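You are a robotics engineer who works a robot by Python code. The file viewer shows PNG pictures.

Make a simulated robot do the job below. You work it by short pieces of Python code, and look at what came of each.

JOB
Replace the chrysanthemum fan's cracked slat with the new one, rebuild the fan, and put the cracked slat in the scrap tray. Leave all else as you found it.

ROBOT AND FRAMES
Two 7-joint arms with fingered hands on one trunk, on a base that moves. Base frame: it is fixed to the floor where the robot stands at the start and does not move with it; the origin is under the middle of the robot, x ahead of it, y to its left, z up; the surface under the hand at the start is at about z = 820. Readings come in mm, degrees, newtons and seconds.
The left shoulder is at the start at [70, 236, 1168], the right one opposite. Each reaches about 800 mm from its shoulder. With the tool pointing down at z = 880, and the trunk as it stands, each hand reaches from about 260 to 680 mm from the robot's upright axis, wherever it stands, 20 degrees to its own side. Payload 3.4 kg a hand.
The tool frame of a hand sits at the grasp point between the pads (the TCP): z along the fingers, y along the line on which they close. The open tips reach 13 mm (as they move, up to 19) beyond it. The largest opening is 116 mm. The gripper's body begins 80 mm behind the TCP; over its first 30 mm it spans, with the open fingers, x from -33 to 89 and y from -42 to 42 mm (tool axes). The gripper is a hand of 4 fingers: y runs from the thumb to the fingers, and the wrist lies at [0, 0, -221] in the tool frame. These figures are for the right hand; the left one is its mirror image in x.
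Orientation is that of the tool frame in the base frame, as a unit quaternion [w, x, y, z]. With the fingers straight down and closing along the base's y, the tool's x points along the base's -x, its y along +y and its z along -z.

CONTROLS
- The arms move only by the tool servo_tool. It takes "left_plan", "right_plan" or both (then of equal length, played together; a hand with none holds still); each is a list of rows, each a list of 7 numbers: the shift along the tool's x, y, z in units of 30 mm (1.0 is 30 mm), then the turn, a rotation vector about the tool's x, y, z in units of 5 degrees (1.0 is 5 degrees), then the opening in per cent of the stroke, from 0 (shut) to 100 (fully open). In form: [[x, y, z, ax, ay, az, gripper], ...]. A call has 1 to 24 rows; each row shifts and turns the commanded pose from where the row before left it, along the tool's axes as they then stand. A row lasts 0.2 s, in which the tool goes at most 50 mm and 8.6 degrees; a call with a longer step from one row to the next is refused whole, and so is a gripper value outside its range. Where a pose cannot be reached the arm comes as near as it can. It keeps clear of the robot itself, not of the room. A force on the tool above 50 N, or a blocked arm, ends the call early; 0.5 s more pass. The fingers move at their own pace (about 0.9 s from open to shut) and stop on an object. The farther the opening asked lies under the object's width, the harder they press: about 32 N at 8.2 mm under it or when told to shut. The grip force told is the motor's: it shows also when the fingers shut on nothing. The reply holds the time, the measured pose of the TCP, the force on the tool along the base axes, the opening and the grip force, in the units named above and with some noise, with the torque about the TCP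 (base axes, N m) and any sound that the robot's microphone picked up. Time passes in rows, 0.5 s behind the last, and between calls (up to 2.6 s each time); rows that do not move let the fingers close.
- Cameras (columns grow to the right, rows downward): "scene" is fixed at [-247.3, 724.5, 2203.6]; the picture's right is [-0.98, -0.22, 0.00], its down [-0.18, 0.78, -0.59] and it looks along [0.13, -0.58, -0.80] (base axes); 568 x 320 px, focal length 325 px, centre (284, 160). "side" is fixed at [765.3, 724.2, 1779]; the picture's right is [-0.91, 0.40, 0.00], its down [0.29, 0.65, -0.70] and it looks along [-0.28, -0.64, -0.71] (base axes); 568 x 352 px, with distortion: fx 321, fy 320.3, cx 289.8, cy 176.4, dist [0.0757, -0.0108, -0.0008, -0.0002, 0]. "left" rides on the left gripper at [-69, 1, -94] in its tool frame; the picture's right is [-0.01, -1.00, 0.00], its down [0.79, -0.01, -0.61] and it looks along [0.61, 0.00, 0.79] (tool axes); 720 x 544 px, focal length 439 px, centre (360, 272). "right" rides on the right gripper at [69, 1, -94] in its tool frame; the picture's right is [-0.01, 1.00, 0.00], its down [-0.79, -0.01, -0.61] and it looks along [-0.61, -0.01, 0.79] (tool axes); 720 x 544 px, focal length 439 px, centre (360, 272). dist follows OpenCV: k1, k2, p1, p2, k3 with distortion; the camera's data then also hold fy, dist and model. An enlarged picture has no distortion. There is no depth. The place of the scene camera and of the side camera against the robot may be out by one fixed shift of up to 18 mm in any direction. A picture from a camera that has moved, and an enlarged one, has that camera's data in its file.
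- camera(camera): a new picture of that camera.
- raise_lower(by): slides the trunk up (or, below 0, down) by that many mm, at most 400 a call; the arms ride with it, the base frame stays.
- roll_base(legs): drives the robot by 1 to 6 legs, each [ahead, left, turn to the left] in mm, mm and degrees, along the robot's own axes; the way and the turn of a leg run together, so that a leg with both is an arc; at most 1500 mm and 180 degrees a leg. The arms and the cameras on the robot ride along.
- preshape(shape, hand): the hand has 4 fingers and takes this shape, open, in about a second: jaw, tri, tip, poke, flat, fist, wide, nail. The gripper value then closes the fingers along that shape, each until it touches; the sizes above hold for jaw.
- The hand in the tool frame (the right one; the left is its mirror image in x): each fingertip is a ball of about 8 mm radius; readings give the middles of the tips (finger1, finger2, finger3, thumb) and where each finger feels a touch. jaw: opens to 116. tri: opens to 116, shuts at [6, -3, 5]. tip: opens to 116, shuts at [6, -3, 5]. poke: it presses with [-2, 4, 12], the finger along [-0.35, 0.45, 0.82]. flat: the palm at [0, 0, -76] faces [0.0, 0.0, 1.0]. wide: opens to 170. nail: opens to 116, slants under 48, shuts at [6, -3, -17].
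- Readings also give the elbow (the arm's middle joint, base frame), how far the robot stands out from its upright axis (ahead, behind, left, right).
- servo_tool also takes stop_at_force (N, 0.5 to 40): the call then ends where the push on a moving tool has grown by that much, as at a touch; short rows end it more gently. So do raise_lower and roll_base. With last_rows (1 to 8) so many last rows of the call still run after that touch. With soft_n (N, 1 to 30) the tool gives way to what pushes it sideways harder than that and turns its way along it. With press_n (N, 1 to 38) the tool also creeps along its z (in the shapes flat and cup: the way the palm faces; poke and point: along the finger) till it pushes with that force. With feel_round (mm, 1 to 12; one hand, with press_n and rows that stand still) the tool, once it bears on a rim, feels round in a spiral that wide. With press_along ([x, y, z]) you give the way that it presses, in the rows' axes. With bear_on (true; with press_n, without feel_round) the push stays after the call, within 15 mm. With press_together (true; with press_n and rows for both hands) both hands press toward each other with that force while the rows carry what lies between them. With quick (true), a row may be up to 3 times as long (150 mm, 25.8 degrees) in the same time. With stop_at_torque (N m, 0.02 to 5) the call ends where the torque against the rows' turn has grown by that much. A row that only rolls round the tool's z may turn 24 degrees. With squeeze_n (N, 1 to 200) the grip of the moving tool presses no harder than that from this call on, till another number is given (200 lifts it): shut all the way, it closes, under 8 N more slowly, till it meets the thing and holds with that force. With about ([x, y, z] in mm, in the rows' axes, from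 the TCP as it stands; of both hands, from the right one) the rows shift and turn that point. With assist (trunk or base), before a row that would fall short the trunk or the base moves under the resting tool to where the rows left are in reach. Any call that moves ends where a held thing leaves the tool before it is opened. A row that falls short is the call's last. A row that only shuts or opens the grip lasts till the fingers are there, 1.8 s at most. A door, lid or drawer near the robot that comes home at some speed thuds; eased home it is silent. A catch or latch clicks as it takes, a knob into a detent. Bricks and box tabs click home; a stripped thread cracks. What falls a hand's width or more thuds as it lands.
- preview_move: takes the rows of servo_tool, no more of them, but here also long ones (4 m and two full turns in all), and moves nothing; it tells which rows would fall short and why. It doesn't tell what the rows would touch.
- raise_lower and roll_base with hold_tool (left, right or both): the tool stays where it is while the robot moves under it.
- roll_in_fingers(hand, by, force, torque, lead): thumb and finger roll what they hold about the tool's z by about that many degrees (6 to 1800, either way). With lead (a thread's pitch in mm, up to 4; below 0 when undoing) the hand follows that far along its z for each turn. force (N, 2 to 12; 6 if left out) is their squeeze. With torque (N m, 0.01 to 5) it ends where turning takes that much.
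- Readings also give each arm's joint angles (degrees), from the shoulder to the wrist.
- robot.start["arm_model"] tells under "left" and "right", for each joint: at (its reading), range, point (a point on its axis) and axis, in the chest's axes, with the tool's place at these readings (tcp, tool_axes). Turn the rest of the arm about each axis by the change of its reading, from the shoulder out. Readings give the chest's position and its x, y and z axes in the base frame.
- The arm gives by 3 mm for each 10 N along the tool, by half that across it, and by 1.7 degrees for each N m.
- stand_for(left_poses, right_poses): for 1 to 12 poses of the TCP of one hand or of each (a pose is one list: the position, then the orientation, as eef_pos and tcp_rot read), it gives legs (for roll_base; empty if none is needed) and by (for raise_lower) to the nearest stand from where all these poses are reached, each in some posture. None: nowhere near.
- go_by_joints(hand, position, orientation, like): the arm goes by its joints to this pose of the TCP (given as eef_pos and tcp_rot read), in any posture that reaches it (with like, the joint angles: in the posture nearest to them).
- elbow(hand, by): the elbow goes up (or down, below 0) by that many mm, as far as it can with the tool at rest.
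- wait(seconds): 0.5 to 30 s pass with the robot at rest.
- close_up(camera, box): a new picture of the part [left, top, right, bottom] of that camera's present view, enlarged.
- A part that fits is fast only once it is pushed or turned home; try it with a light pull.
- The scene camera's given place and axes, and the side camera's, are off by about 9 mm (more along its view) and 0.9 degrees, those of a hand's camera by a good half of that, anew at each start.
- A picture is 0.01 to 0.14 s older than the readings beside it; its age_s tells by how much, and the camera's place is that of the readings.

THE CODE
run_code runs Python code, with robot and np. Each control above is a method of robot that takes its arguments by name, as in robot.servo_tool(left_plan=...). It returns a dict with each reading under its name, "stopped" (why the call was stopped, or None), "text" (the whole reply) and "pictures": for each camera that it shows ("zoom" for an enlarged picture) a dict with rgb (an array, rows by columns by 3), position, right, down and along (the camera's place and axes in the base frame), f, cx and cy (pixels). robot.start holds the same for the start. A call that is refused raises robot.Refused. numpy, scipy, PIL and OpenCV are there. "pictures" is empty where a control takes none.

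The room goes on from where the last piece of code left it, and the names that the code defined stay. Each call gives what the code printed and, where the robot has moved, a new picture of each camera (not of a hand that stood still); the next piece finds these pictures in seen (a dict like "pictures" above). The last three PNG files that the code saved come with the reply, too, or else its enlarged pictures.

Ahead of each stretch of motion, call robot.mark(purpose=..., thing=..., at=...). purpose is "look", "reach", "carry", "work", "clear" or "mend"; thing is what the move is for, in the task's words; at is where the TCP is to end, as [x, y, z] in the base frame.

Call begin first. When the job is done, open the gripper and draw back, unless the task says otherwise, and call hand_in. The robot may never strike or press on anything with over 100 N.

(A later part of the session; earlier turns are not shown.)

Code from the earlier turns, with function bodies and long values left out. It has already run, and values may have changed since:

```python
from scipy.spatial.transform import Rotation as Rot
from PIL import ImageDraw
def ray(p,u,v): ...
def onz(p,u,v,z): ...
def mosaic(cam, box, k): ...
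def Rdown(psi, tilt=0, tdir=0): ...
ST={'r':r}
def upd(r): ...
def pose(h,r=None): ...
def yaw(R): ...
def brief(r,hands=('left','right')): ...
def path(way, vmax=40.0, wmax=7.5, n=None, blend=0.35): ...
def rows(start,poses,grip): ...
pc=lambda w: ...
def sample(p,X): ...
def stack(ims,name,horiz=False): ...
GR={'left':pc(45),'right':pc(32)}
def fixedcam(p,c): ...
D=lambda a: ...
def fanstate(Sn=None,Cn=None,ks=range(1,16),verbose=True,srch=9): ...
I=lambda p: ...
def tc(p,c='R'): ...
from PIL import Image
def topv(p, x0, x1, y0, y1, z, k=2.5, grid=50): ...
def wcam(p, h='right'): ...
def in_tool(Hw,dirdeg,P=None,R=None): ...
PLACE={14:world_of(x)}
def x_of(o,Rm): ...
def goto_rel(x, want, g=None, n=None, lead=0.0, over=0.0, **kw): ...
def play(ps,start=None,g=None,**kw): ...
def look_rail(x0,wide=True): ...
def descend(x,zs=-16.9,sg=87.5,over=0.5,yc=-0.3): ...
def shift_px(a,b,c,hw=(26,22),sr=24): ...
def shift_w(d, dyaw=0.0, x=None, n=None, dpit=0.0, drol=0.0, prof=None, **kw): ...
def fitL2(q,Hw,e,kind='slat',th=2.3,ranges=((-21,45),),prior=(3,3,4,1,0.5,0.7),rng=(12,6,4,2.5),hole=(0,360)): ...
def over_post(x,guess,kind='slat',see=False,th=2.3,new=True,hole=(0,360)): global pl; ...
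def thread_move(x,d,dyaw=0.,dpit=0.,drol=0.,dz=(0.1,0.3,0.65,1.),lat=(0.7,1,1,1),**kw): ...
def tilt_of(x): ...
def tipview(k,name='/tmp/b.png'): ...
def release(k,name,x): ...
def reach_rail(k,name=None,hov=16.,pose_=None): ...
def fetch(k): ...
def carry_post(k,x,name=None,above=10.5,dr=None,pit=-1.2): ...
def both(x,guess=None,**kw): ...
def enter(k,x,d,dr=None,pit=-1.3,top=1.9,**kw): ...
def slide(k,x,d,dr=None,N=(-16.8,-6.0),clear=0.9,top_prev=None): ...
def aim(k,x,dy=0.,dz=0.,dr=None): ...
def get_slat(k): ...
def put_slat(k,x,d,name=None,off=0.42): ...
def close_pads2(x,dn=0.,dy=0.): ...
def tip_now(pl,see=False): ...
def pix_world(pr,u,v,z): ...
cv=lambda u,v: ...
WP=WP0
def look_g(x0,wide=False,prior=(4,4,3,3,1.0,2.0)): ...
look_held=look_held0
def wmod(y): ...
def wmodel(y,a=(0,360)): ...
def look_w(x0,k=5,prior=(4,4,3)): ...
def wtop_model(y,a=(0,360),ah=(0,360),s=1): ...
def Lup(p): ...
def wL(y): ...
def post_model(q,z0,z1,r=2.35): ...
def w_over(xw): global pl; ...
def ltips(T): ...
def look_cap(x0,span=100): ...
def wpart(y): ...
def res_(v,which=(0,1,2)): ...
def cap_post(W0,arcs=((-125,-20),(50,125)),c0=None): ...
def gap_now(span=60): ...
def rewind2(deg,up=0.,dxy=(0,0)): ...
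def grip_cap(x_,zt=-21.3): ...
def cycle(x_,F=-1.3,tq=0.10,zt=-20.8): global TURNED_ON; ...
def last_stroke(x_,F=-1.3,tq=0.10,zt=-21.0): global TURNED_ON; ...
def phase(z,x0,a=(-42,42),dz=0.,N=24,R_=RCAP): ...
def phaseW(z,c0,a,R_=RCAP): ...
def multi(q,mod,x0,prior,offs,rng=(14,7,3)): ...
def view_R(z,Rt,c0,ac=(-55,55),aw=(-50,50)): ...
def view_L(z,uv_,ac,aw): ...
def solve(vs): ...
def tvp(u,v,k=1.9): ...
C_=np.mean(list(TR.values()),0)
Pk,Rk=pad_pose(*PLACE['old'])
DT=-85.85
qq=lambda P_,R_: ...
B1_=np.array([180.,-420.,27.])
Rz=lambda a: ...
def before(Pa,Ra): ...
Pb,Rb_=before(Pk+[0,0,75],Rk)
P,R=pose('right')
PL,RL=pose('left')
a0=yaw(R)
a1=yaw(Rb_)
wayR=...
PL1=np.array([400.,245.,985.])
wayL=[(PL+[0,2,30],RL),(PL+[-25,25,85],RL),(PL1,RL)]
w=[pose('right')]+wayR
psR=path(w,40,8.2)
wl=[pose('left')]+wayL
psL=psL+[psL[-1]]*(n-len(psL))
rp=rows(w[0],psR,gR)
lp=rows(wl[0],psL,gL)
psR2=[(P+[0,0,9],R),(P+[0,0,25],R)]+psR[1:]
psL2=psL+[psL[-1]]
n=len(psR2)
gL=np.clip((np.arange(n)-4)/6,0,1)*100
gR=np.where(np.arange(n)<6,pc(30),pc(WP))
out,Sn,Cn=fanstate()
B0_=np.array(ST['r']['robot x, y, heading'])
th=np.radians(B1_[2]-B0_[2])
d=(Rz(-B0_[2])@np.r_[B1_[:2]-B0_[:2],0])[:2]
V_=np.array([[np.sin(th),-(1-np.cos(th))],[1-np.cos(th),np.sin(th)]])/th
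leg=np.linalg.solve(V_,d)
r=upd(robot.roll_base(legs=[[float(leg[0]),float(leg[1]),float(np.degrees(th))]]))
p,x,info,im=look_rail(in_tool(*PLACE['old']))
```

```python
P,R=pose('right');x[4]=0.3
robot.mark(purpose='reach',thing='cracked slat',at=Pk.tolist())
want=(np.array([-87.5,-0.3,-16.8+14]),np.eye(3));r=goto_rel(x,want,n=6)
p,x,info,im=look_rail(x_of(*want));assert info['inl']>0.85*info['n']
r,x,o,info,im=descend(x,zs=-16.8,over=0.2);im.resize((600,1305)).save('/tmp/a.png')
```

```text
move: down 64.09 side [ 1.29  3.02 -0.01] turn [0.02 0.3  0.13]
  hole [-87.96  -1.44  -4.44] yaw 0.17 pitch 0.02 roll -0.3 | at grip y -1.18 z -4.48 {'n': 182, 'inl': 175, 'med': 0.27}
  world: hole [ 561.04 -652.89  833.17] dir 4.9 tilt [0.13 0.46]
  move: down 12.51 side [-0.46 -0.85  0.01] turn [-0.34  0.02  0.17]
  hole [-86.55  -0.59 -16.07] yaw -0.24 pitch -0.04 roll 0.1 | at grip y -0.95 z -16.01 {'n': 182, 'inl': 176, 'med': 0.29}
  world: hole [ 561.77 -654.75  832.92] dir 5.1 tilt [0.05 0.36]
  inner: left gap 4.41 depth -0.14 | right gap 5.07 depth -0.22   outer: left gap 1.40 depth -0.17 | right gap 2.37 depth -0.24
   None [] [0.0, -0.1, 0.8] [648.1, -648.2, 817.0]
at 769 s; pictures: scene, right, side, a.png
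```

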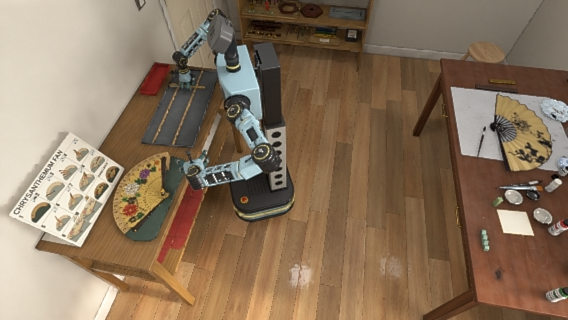

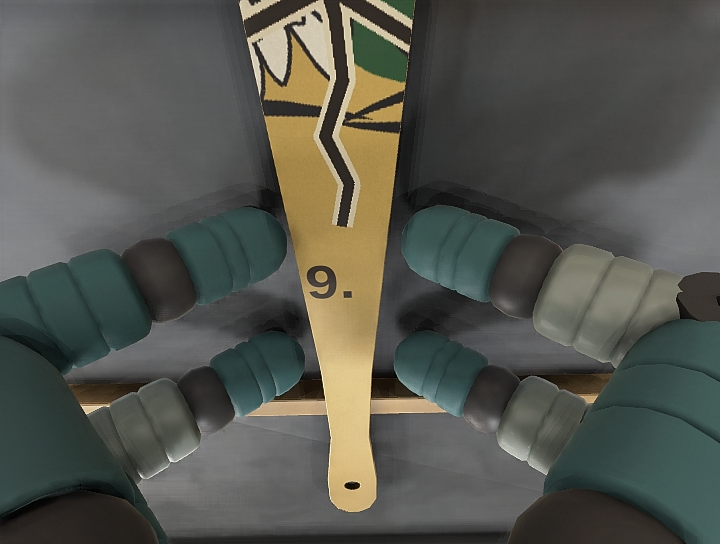

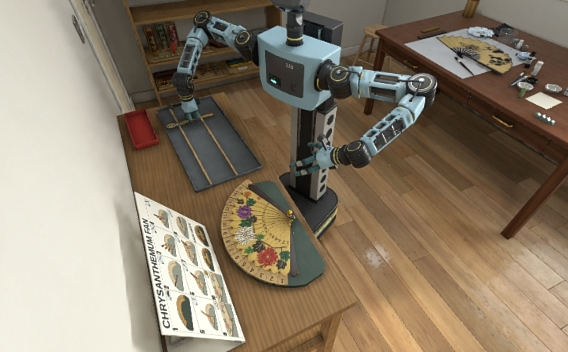

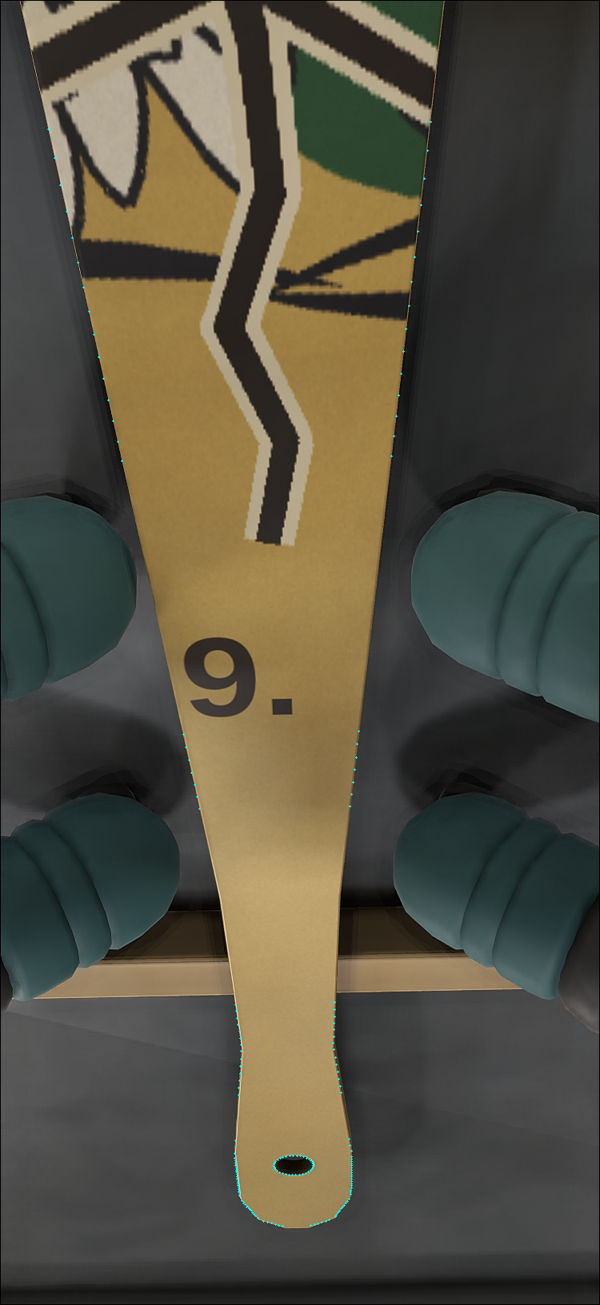

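```python
P,R=pose('right')
robot.mark(purpose='reach',thing='cracked slat: grip',at=(P-[0,0,1]).tolist())
r,x,g,info,im=close_pads2(x,dn=0.9,dy=-0.3);print(g,info);im.resize((600,1305)).save('/tmp/a.png')
```

```text
hole [-86.63   0.23 -20.96] yaw -0.16 pitch -1.46 roll -0.5 | at grip y -0.02 z -18.75 {'n': 182, 'inl': 176, 'med': 0.29}
  touches in slat frame [[105.8, 9.0, 1.8], [69.1, 8.1, 1.0], [69.5, -8.8, 0.7], [105.3, -9.9, 1.5]]
  w 17.5 g 5.5 F [0.04, 0.06, 0.01] [0, 1, 2, 3] [[18.9, 16.1, -18.9], [-19.0, 13.9, -18.8], [-19.1, -14.2, -18.6], [19.0, -15.5, -18.2]]
[ -0.03  -0.02 -18.75] {'n': 182, 'inl': 176, 'med': 0.29}
at 770 s; pictures: scene, right, side, a.png
```

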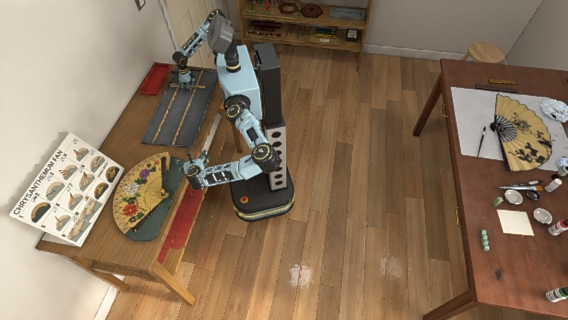

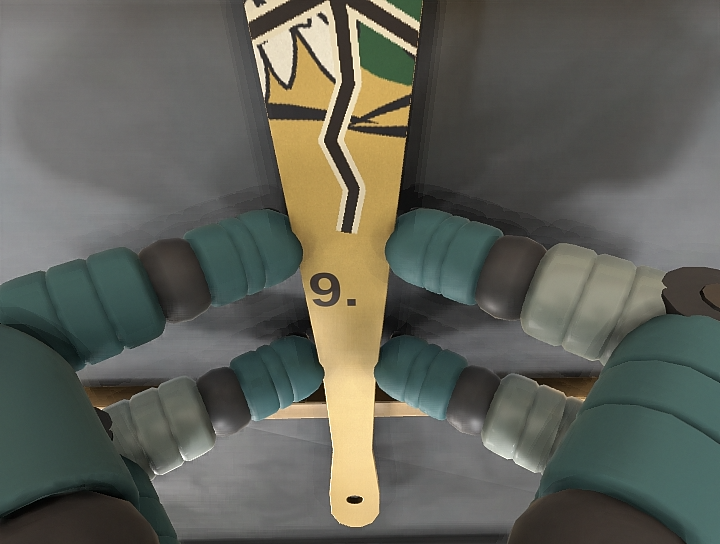

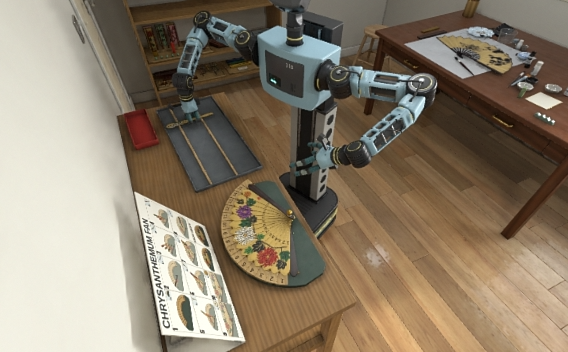

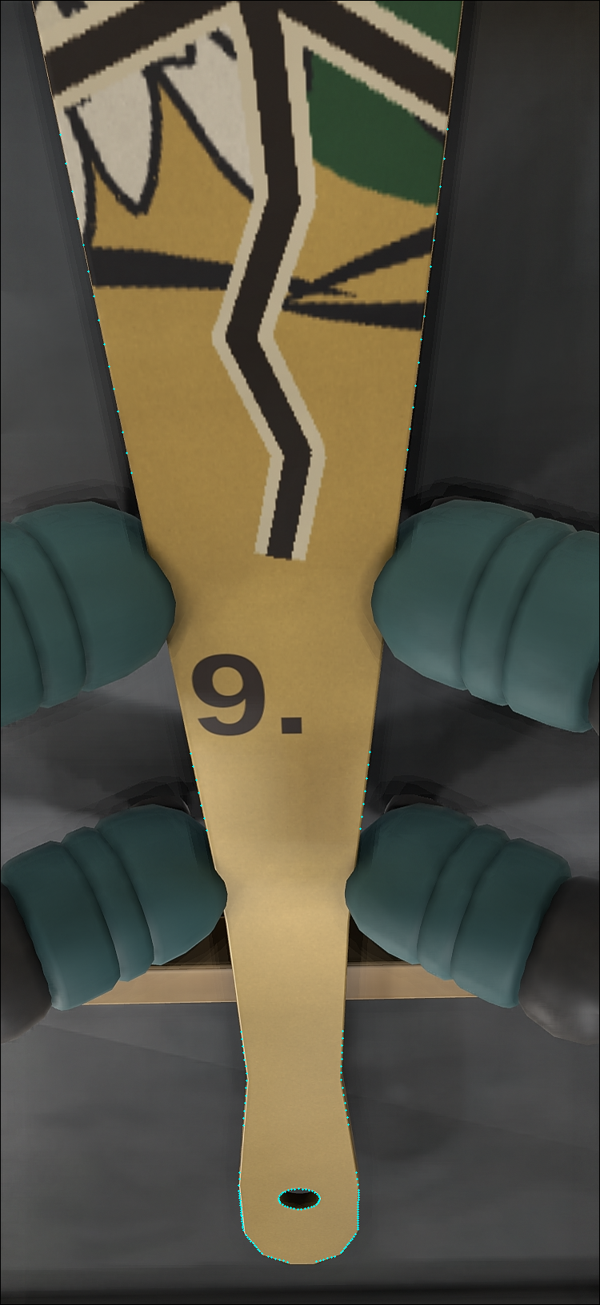

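```python
P,R=pose('right');Ph=np.r_[C_[:2]-94*D(DT)[:2]+86.6*D(DT)[:2],860.];Rh=Rdown(DT)
way=[(P+[0,0,22],R),(np.r_[P[:2]*0.85+Ph[:2]*0.15,872],Rdown(-10)),(np.r_[P[:2]*0.2+Ph[:2]*0.8,874],Rdown(-74)),(Ph,Rh)]
w=[pose('right')]+way;ps=[(P+[0,0,3],R)]+path(w,20,6.5);print(len(ps))
rp=rows(w[0],ps,GR['right']);print(robot.preview_move(right_plan=rp)['text'][:120])
robot.mark(purpose='carry',thing='cracked slat to the scrap tray',at=Ph.tolist())
r=upd(robot.servo_tool(right_plan=rp));brief(r,('right',))
p,x,info,im=look_held(x)
pw=wcam(robot.camera(camera='right')['pictures']['right']);St_=fixedcam(mosaic('side',[110,80,205,160],6),'S')
stack([topv(pw,800,960,-820,-500,850,k=3,grid=20),I(St_)],'/tmp/a.png',True)
```

```text
19
every row is in reach
right fingertips at the last pose, as now bent (base frame): [[863.0, -678.0, 878.0], [862.0, -640
t 774.6 stopped None
  right [ 878.6 -657.7  859.1] yaw -85.87 z [0.001, 0.007, -1.0] F [0.0, 0.4, -0.6] T [0.04, -0.04, 0.03] w 15.9 g 6.1
    tips [[19.0, 16.3, -17.9], [-19.0, 13.9, -18.8], [-19.1, -14.2, -18.6], [19.7, -15.9, -16.4]] q [69.7, 61.0, -73.5, 54.4, -96.8, 83.1, 14.9]
  | right_touch: [[19.4, 10.0, -16.9], [-17.9, 8.0, -19.1], [-17.6, -7.6, -19.5], [18.1, -9.6, -16.6]]
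  | right joints allow a turn about the tool's z of: [150.0, -180.0]
  hole [-83.67   0.37 -23.88] yaw -0.19 pitch -3.51 roll -1.0 | at grip y 0.09 z -18.75 {'n': 128, 'inl': 90, 'med': 0.44}
  world: hole [ 872.17 -574.45  883.56] dir -85.7 tilt [-3.91  0.94]
at 775 s; pictures: scene, right, side, a.png
```

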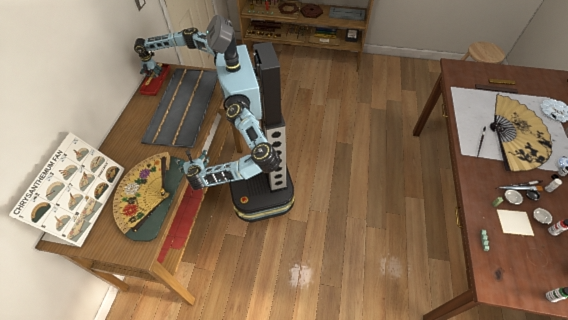

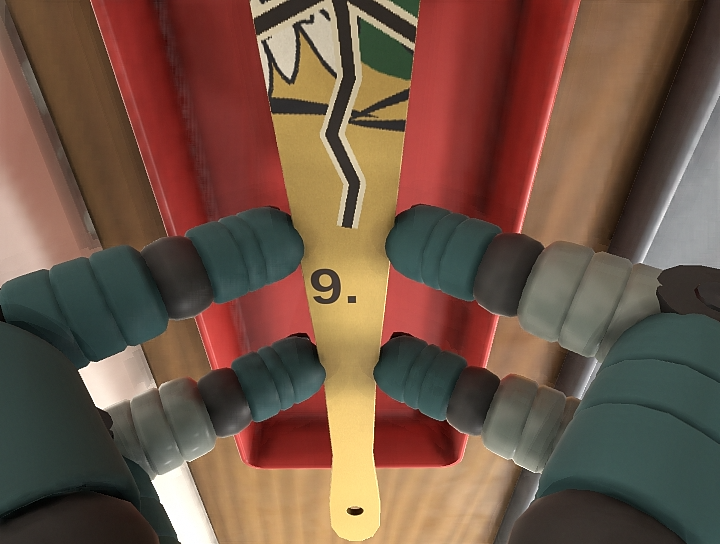

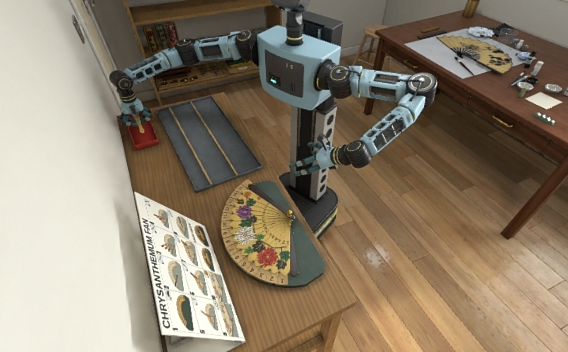

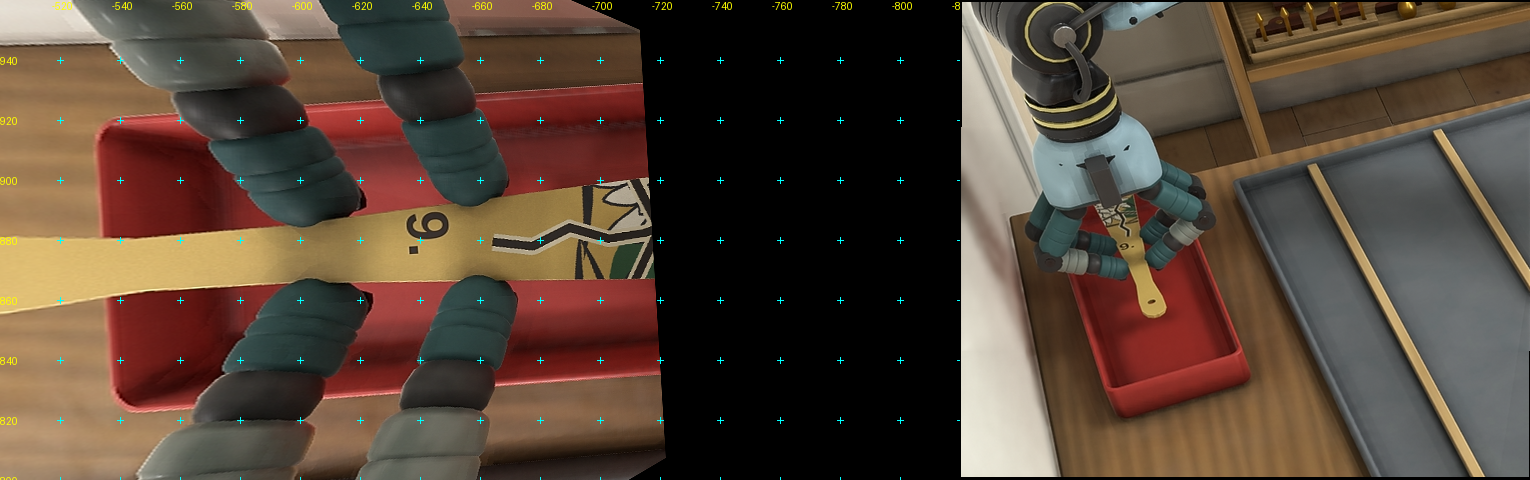

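```python
P,R=pose('right');zs=fixedcam(mosaic('side',[112,105,165,150],6),'S')
k=7;ys=np.arange(-90,90,1/k);zz=np.arange(-90,40,1/k)
def sect(p,xx):
    X=P+np.dstack([np.full((len(zz),len(ys)),xx),np.repeat(ys[None],len(zz),0),np.repeat(zz[:,None],len(ys),1)])@R.T
    im=Image.fromarray(sample(p,X));d=ImageDraw.Draw(im)
    for y_ in range(-80,81,10):
        d.text(((y_+90)*k-6,0),str(y_),fill=(255,255,0))
        for z_ in range(-80,31,10):
            u,v=(y_+90)*k,(z_+90)*k;d.line([(u-3,v),(u+3,v)],fill=(0,255,255));d.line([(u,v-3),(u,v+3)],fill=(0,255,255))
    for z_ in range(-80,31,10): d.text((0,(z_+90)*k-5),str(z_),fill=(255,255,0))
    return im
sect(zs,-19.).save('/tmp/a.png')
q=tc(robot.camera(camera='right')['pictures']['right'])
for nm,(u,v),xx in (('tip',(420,240),19),('k1',(505,270),19),('l2 end',(625,312),19),('in tip',(400,362),-19),('in k1',(472,400),-19),('in l2',(555,440),-19),('L k1',(178,272),19),('L l2',(50,315),19)):
    o,d_=ray(q,u,v);print(nm,o+d_*(xx-o[0])/d_[0])
for uv_ in ((580,0),(497,315),(92,0),(165,232),(250,466),(455,465)): print((onz(pw,*uv_,850.3)-P)@R)
```

```text
tip [ 19.    15.95 -16.07]
k1 [ 19.    31.02 -26.78]
l2 end [ 19.    48.18 -38.86]
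in tip [-19.    13.39 -16.75]
in k1 [-19.    29.8  -28.84]
in l2 [-19.    45.97 -39.61]
L k1 [ 19.   -31.97 -26.04]
L l2 [ 19.   -50.3  -37.71]
[59.35 47.58  8.3 ]
[-26.98  46.88   8.91]
[ 60.46 -48.97   8.46]
[  6.06 -50.13   8.84]
[-119.57  -47.7     9.72]
[-120.76   45.      9.57]
at 775 s; pictures: a.png
```

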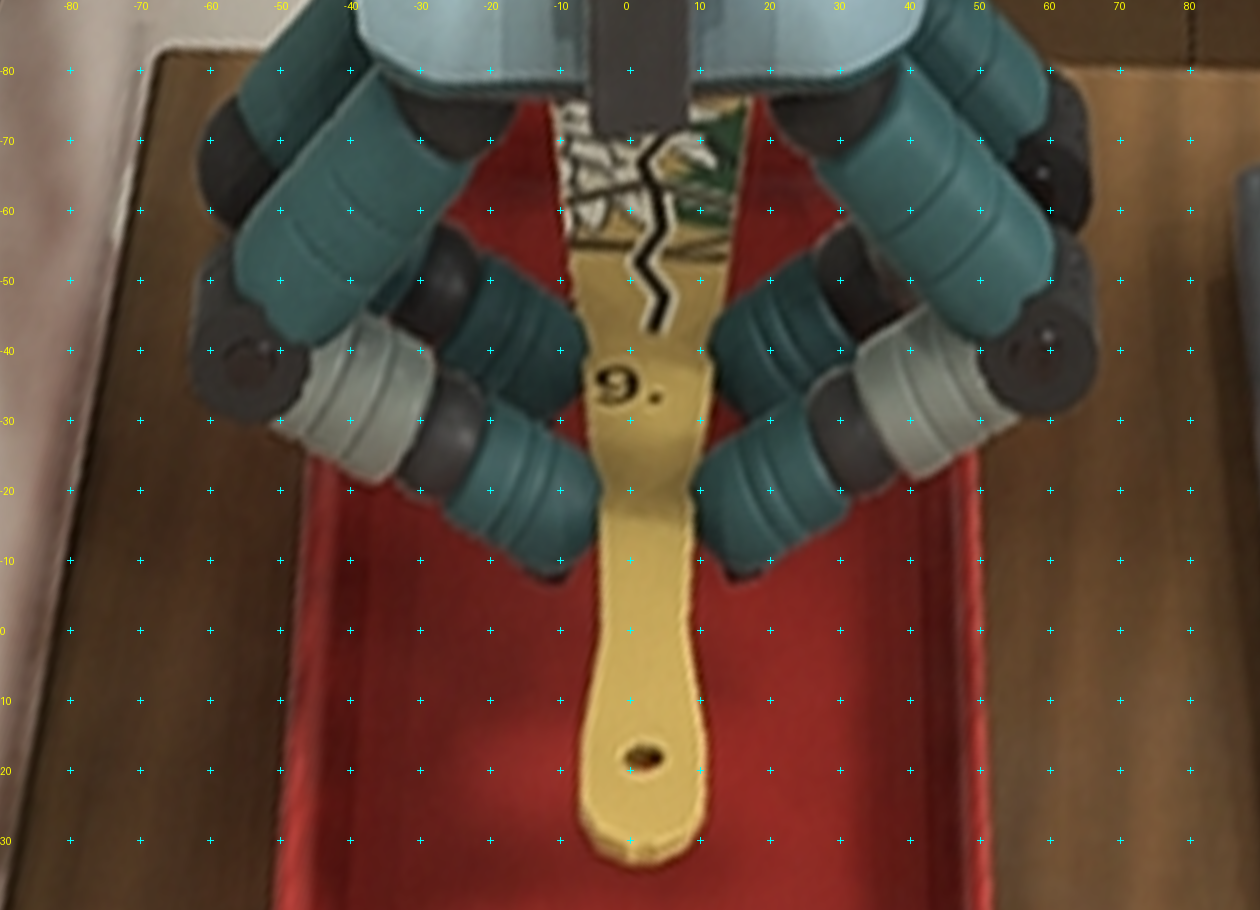

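```python
P,R=pose('right');d=R.T@np.array([0,0,-30.4])+np.array([-0.5,-1.4,0])
robot.mark(purpose='carry',thing='cracked slat into the scrap tray',at=(P+R@d).tolist())
v=np.array([3,4.8,4.8,4.8,4.8,4,2.8,1.4]);v=np.cumsum(v)/v.sum()
r=play([(np.r_[d[:2]*min(1,3*a),d[2]*a],np.eye(3)) for a in v],stop_at_force=2.5);brief(r,('right',))
pA=robot.camera(camera='right')['pictures']['right'];sA=mosaic('side',[110,95,175,160],6)
stack([I(pA),I(sA).resize((720,720)).crop((0,100,720,644))],'/tmp/a.png',True)
```

```text
t 776.7 stopped None
  right [ 878.5 -657.6  829.6] yaw -85.70 z [0.003, 0.006, -1.0] F [0.4, 0.0, -0.3] T [-0.04, -0.01, 0.0] w 17.2 g 6.1
    tips [[19.4, 15.8, -17.8], [-19.0, 13.9, -18.8], [-19.1, -14.2, -18.6], [19.0, -17.1, -17.9]] q [66.8, 58.9, -73.9, 51.4, -96.5, 79.2, 13.8]
  | right_touch: [[19.1, 10.2, -17.7], [-17.1, 7.2, -19.6], [-18.3, -7.3, -18.7], [19.1, -11.4, -18.7]]
  | right joints allow a turn about the tool's z of: [150.0, -180.0]
at 777 s; pictures: scene, right, side, a.png
```

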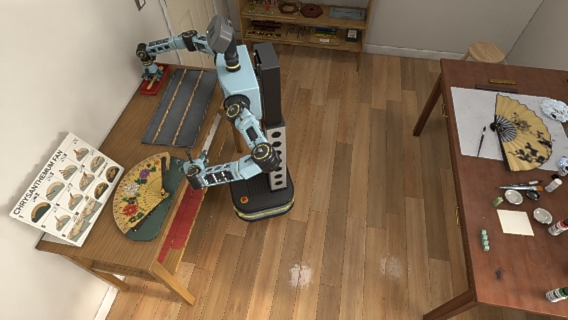

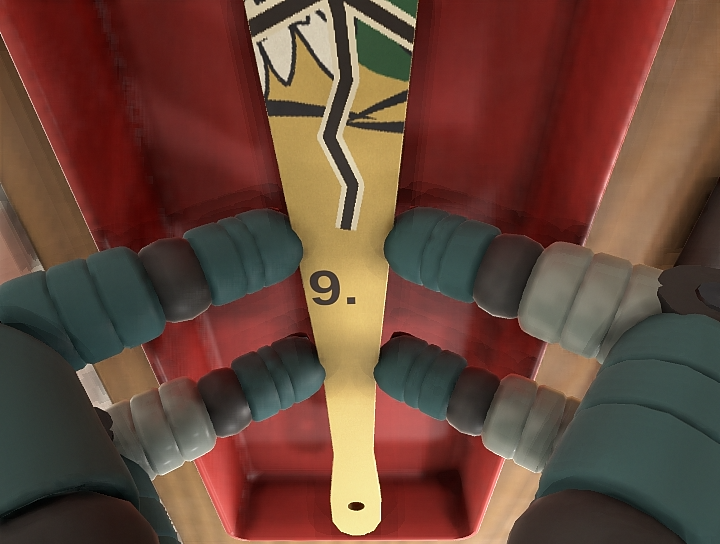

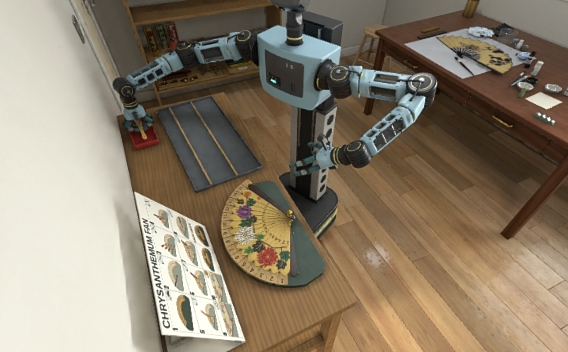

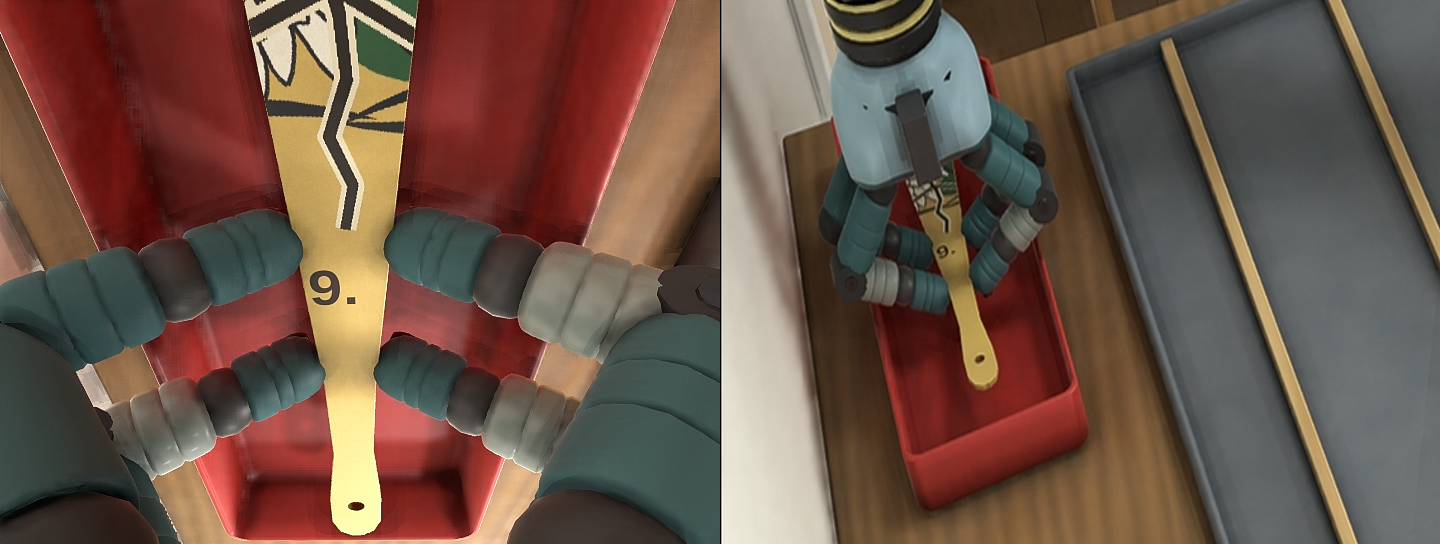

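```python
P,R=pose('right')
robot.mark(purpose='clear',thing='cracked slat: let go in the scrap tray',at=P.tolist())
r=upd(robot.servo_tool(right_plan=[[0]*6+[pc(23.5)]]));GR['right']=pc(23.5);brief(r,('right',))
pA=robot.camera(camera='right')['pictures']['right'];sA=mosaic('side',[110,95,175,160],6)
stack([I(pA),I(sA).resize((720,720)).crop((0,100,720,644))],'/tmp/a.png',True)
```

```text
t 777.8 stopped None
  right [ 878.3 -657.7  829.6] yaw -85.87 z [0.003, 0.006, -1.0] F [0.4, 0.9, 0.9] T [-0.01, 0.01, -0.01] w 23.2 g 0.0
    tips [[18.4, 19.1, -17.3], [-19.1, 19.1, -18.5], [-18.3, -19.1, -18.8], [19.9, -19.6, -18.4]] q [66.8, 58.9, -73.9, 51.4, -96.5, 79.2, 13.8]
  | left_mean force: [0.06, 0.09, -0.18]
  | right_mean force: [0.22, 0.13, 0.14]
  | right joints allow a turn about the tool's z of: [150.0, -180.0]
at 778 s; pictures: scene, right, side, a.png
```

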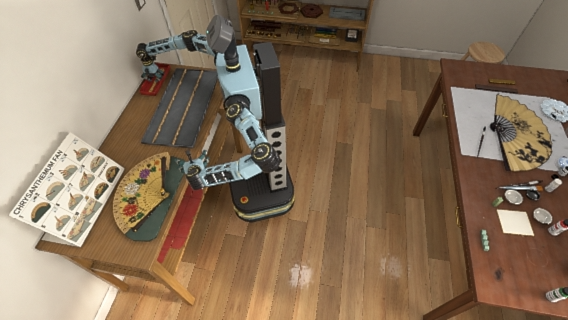

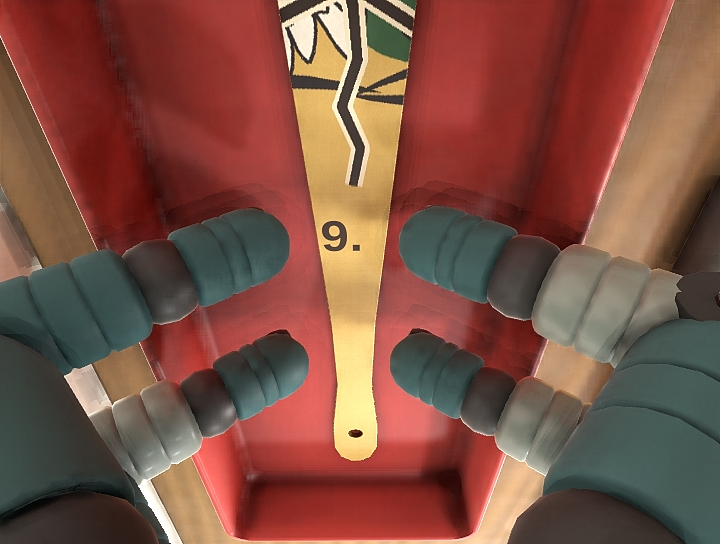

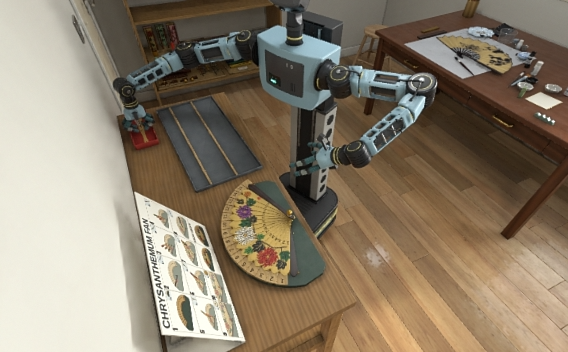

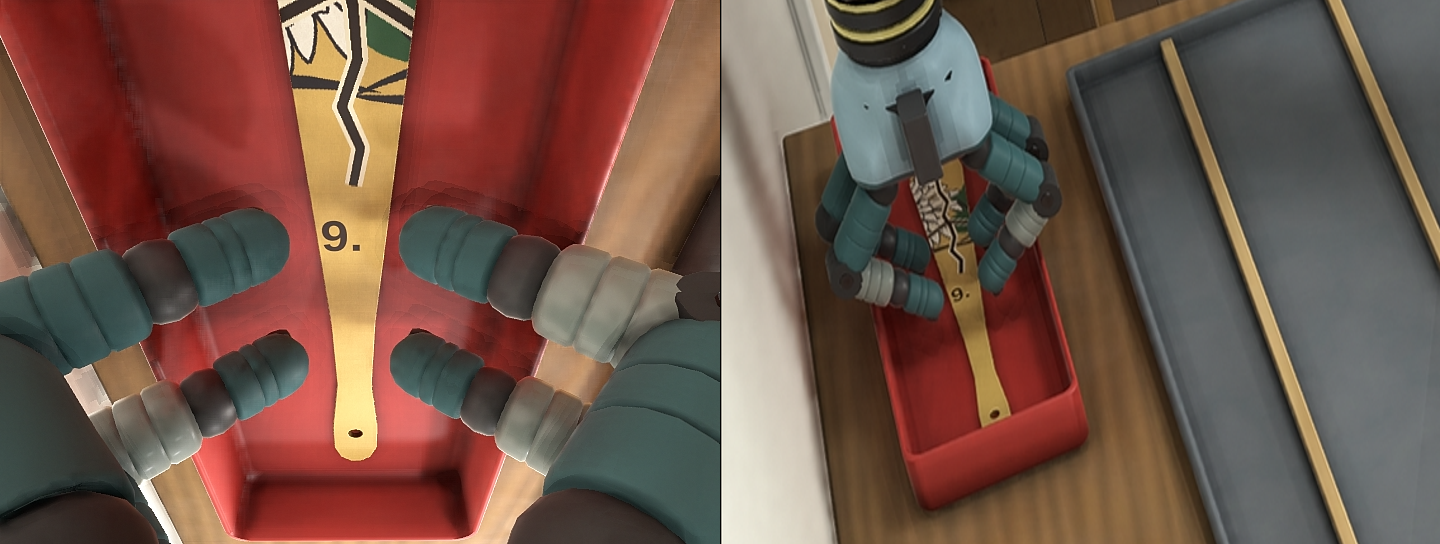

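```python
P,R=pose('right');Pe=np.array([640.,-640.,990.])
way=[(P+[0,0,42],R),(np.array([810.,-652,935]),Rdown(-76)),(Pe,Rdown(-50))]
w=[pose('right')]+way;ps=path(w,32,7);n=len(ps)
gs=[pc(23.5) if p_[0][0]>815 else 100. for p_ in ps];rp=rows(w[0],ps,np.array(gs))
print(n,robot.preview_move(right_plan=rp)['text'][:60],[p_[0].round().tolist() for p_ in ps[:4]])
robot.mark(purpose='clear',thing='scrap tray',at=Pe.tolist())
r=upd(robot.servo_tool(right_plan=rp,squeeze_n=200));GR['right']=100.;brief(r)
out,Sn,Cn=fanstate()
St2=fixedcam(mosaic('side',[110,90,270,200],6),'S');Ct2=fixedcam(mosaic('scene',[125,55,215,150],6),'C')
stack([topv(St2,480,980,-860,-380,827,k=1.9),topv(Ct2,480,980,-860,-380,827,k=1.9)],'/tmp/a.png',True)
stack([topv(Sn,420,740,-140,340,855,k=2),topv(Cn,420,740,-140,340,855,k=2)],'/tmp/b.png',True)
ims=[]
for c in ('scene','side'):
    a=I(robot.start['pictures'][c]);b=I(robot.camera(camera=c)['pictures'][c]);ims.append((a,b))
o=Image.new('RGB',(1988,1176))
o.paste(ims[0][0].resize((994,560),Image.LANCZOS),(0,0));o.paste(ims[0][1].resize((994,560),Image.LANCZOS),(994,0))
o.paste(ims[1][0].resize((994,616),Image.LANCZOS),(0,560));o.paste(ims[1][1].resize((994,616),Image.LANCZOS),(994,560));o.save('/tmp/c.png')
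```

```text
12 every row is in reach
right fingertips at the last pose, as  [[878.0, -658.0, 844.0], [874.0, -657.0, 872.0], [855.0, -656.0, 893.0], [833.0, -654.0, 914.0]]
t 780.7 stopped None
  left [348.1 -32.2 983.4] yaw 124.56 z [0.488, -0.712, -0.505] F [0.4, 0.3, 0.0] T [-0.01, -0.01, 0.0] w 116.0 g 0.0
    tips [[-19.2, 65.6, 4.1], [19.0, 65.2, 5.4], [18.9, -66.3, 5.0], [-19.8, -65.0, 4.8]] q [62.1, 109.8, -81.4, 123.7, 153.4, -60.9, -7.1]
  right [ 639.8 -638.2  987.8] yaw -50.05 z [0.002, -0.005, -1.0] F [0.3, -0.3, 0.2] T [0.0, -0.02, -0.01] w 114.4 g 0.1
    tips [[19.1, 66.0, 5.1], [-18.7, 65.6, 3.7], [-18.8, -65.8, 4.1], [19.6, -66.3, 4.2]] q [75.6, 105.6, -67.9, 129.9, -82.1, 93.9, 12.0]
  | right joints allow a turn about the tool's z of: [160.0, -180.0]
1 s87:(-0.4,0.7,0.5) s128:(-0.2,0.7,0.4) s148:(-0.4,0.8,0.1)
2 s87:(-0.3,-0.2,0.4) s128:(-0.4,-0.2,0.3) s138:(-0.6,-0.2,-0.1) s148:(-0.5,-0.2,0.1)
3 s87:(0.1,0.0,0.4) s138:(0.1,0.1,0.2) s148:(0.0,0.1,0.1) s158:(0.0,0.1,-0.0)
4 s87:(0.1,0.2,0.3) s168:(0.1,0.5,0.1) s178:(0.0,0.5,0.1) s188:(0.1,0.5,-0.0)
5 s87:(0.1,0.5,0.2) s158:(0.0,0.9,0.0) s168:(0.0,0.9,-0.0) s178:(0.0,1.2,-0.0)
6 s87:(-0.1,0.4,0.1) s168:(0.0,0.6,0.1) s178:(0.1,0.5,0.2) s188:(0.1,0.4,-0.1)
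7 s86:(-0.1,0.4,0.1) s168:(-0.0,0.8,0.1) s178:(0.0,0.8,0.1) s188:(0.1,0.9,0.1)
8 s86:(0.0,0.6,0.0) s168:(0.0,1.0,-0.0) s178:(0.0,1.0,-0.1) s187:(0.1,1.1,0.1)
9 s86:(-0.3,-0.3,-0.2)
10 s86:(-0.1,0.9,-0.1) s147:(-0.1,0.9,-0.1) s167:(-0.1,1.0,-0.0) s177:(-0.2,1.0,0.0)
11 s87:(-0.0,0.1,-0.4) s158:(-0.1,0.1,0.2) s168:(-0.2,0.0,0.1) s178:(-0.1,-0.1,0.1)
12 s87:(0.1,0.4,-0.1) s168:(-0.0,0.3,-0.0) s178:(-0.1,0.4,0.2) s188:(-0.1,0.4,0.1)
13 s87:(0.0,0.7,-0.3) s168:(-0.0,0.9,0.1) s178:(0.0,0.8,0.3) s188:(-0.0,0.8,0.3)
14 s87:(0.2,-0.0,-0.3) s168:(0.2,-0.0,0.2) s178:(0.1,0.1,0.5) s188:(0.1,0.1,0.3)
15 s87:(-0.1,0.2,-0.2) s148:(0.4,0.5,0.3) s168:(-0.1,0.6,0.2) s188:(-0.0,0.7,0.5)
at 781 s; pictures: scene, right, side, a.png, b.png, c.png
```

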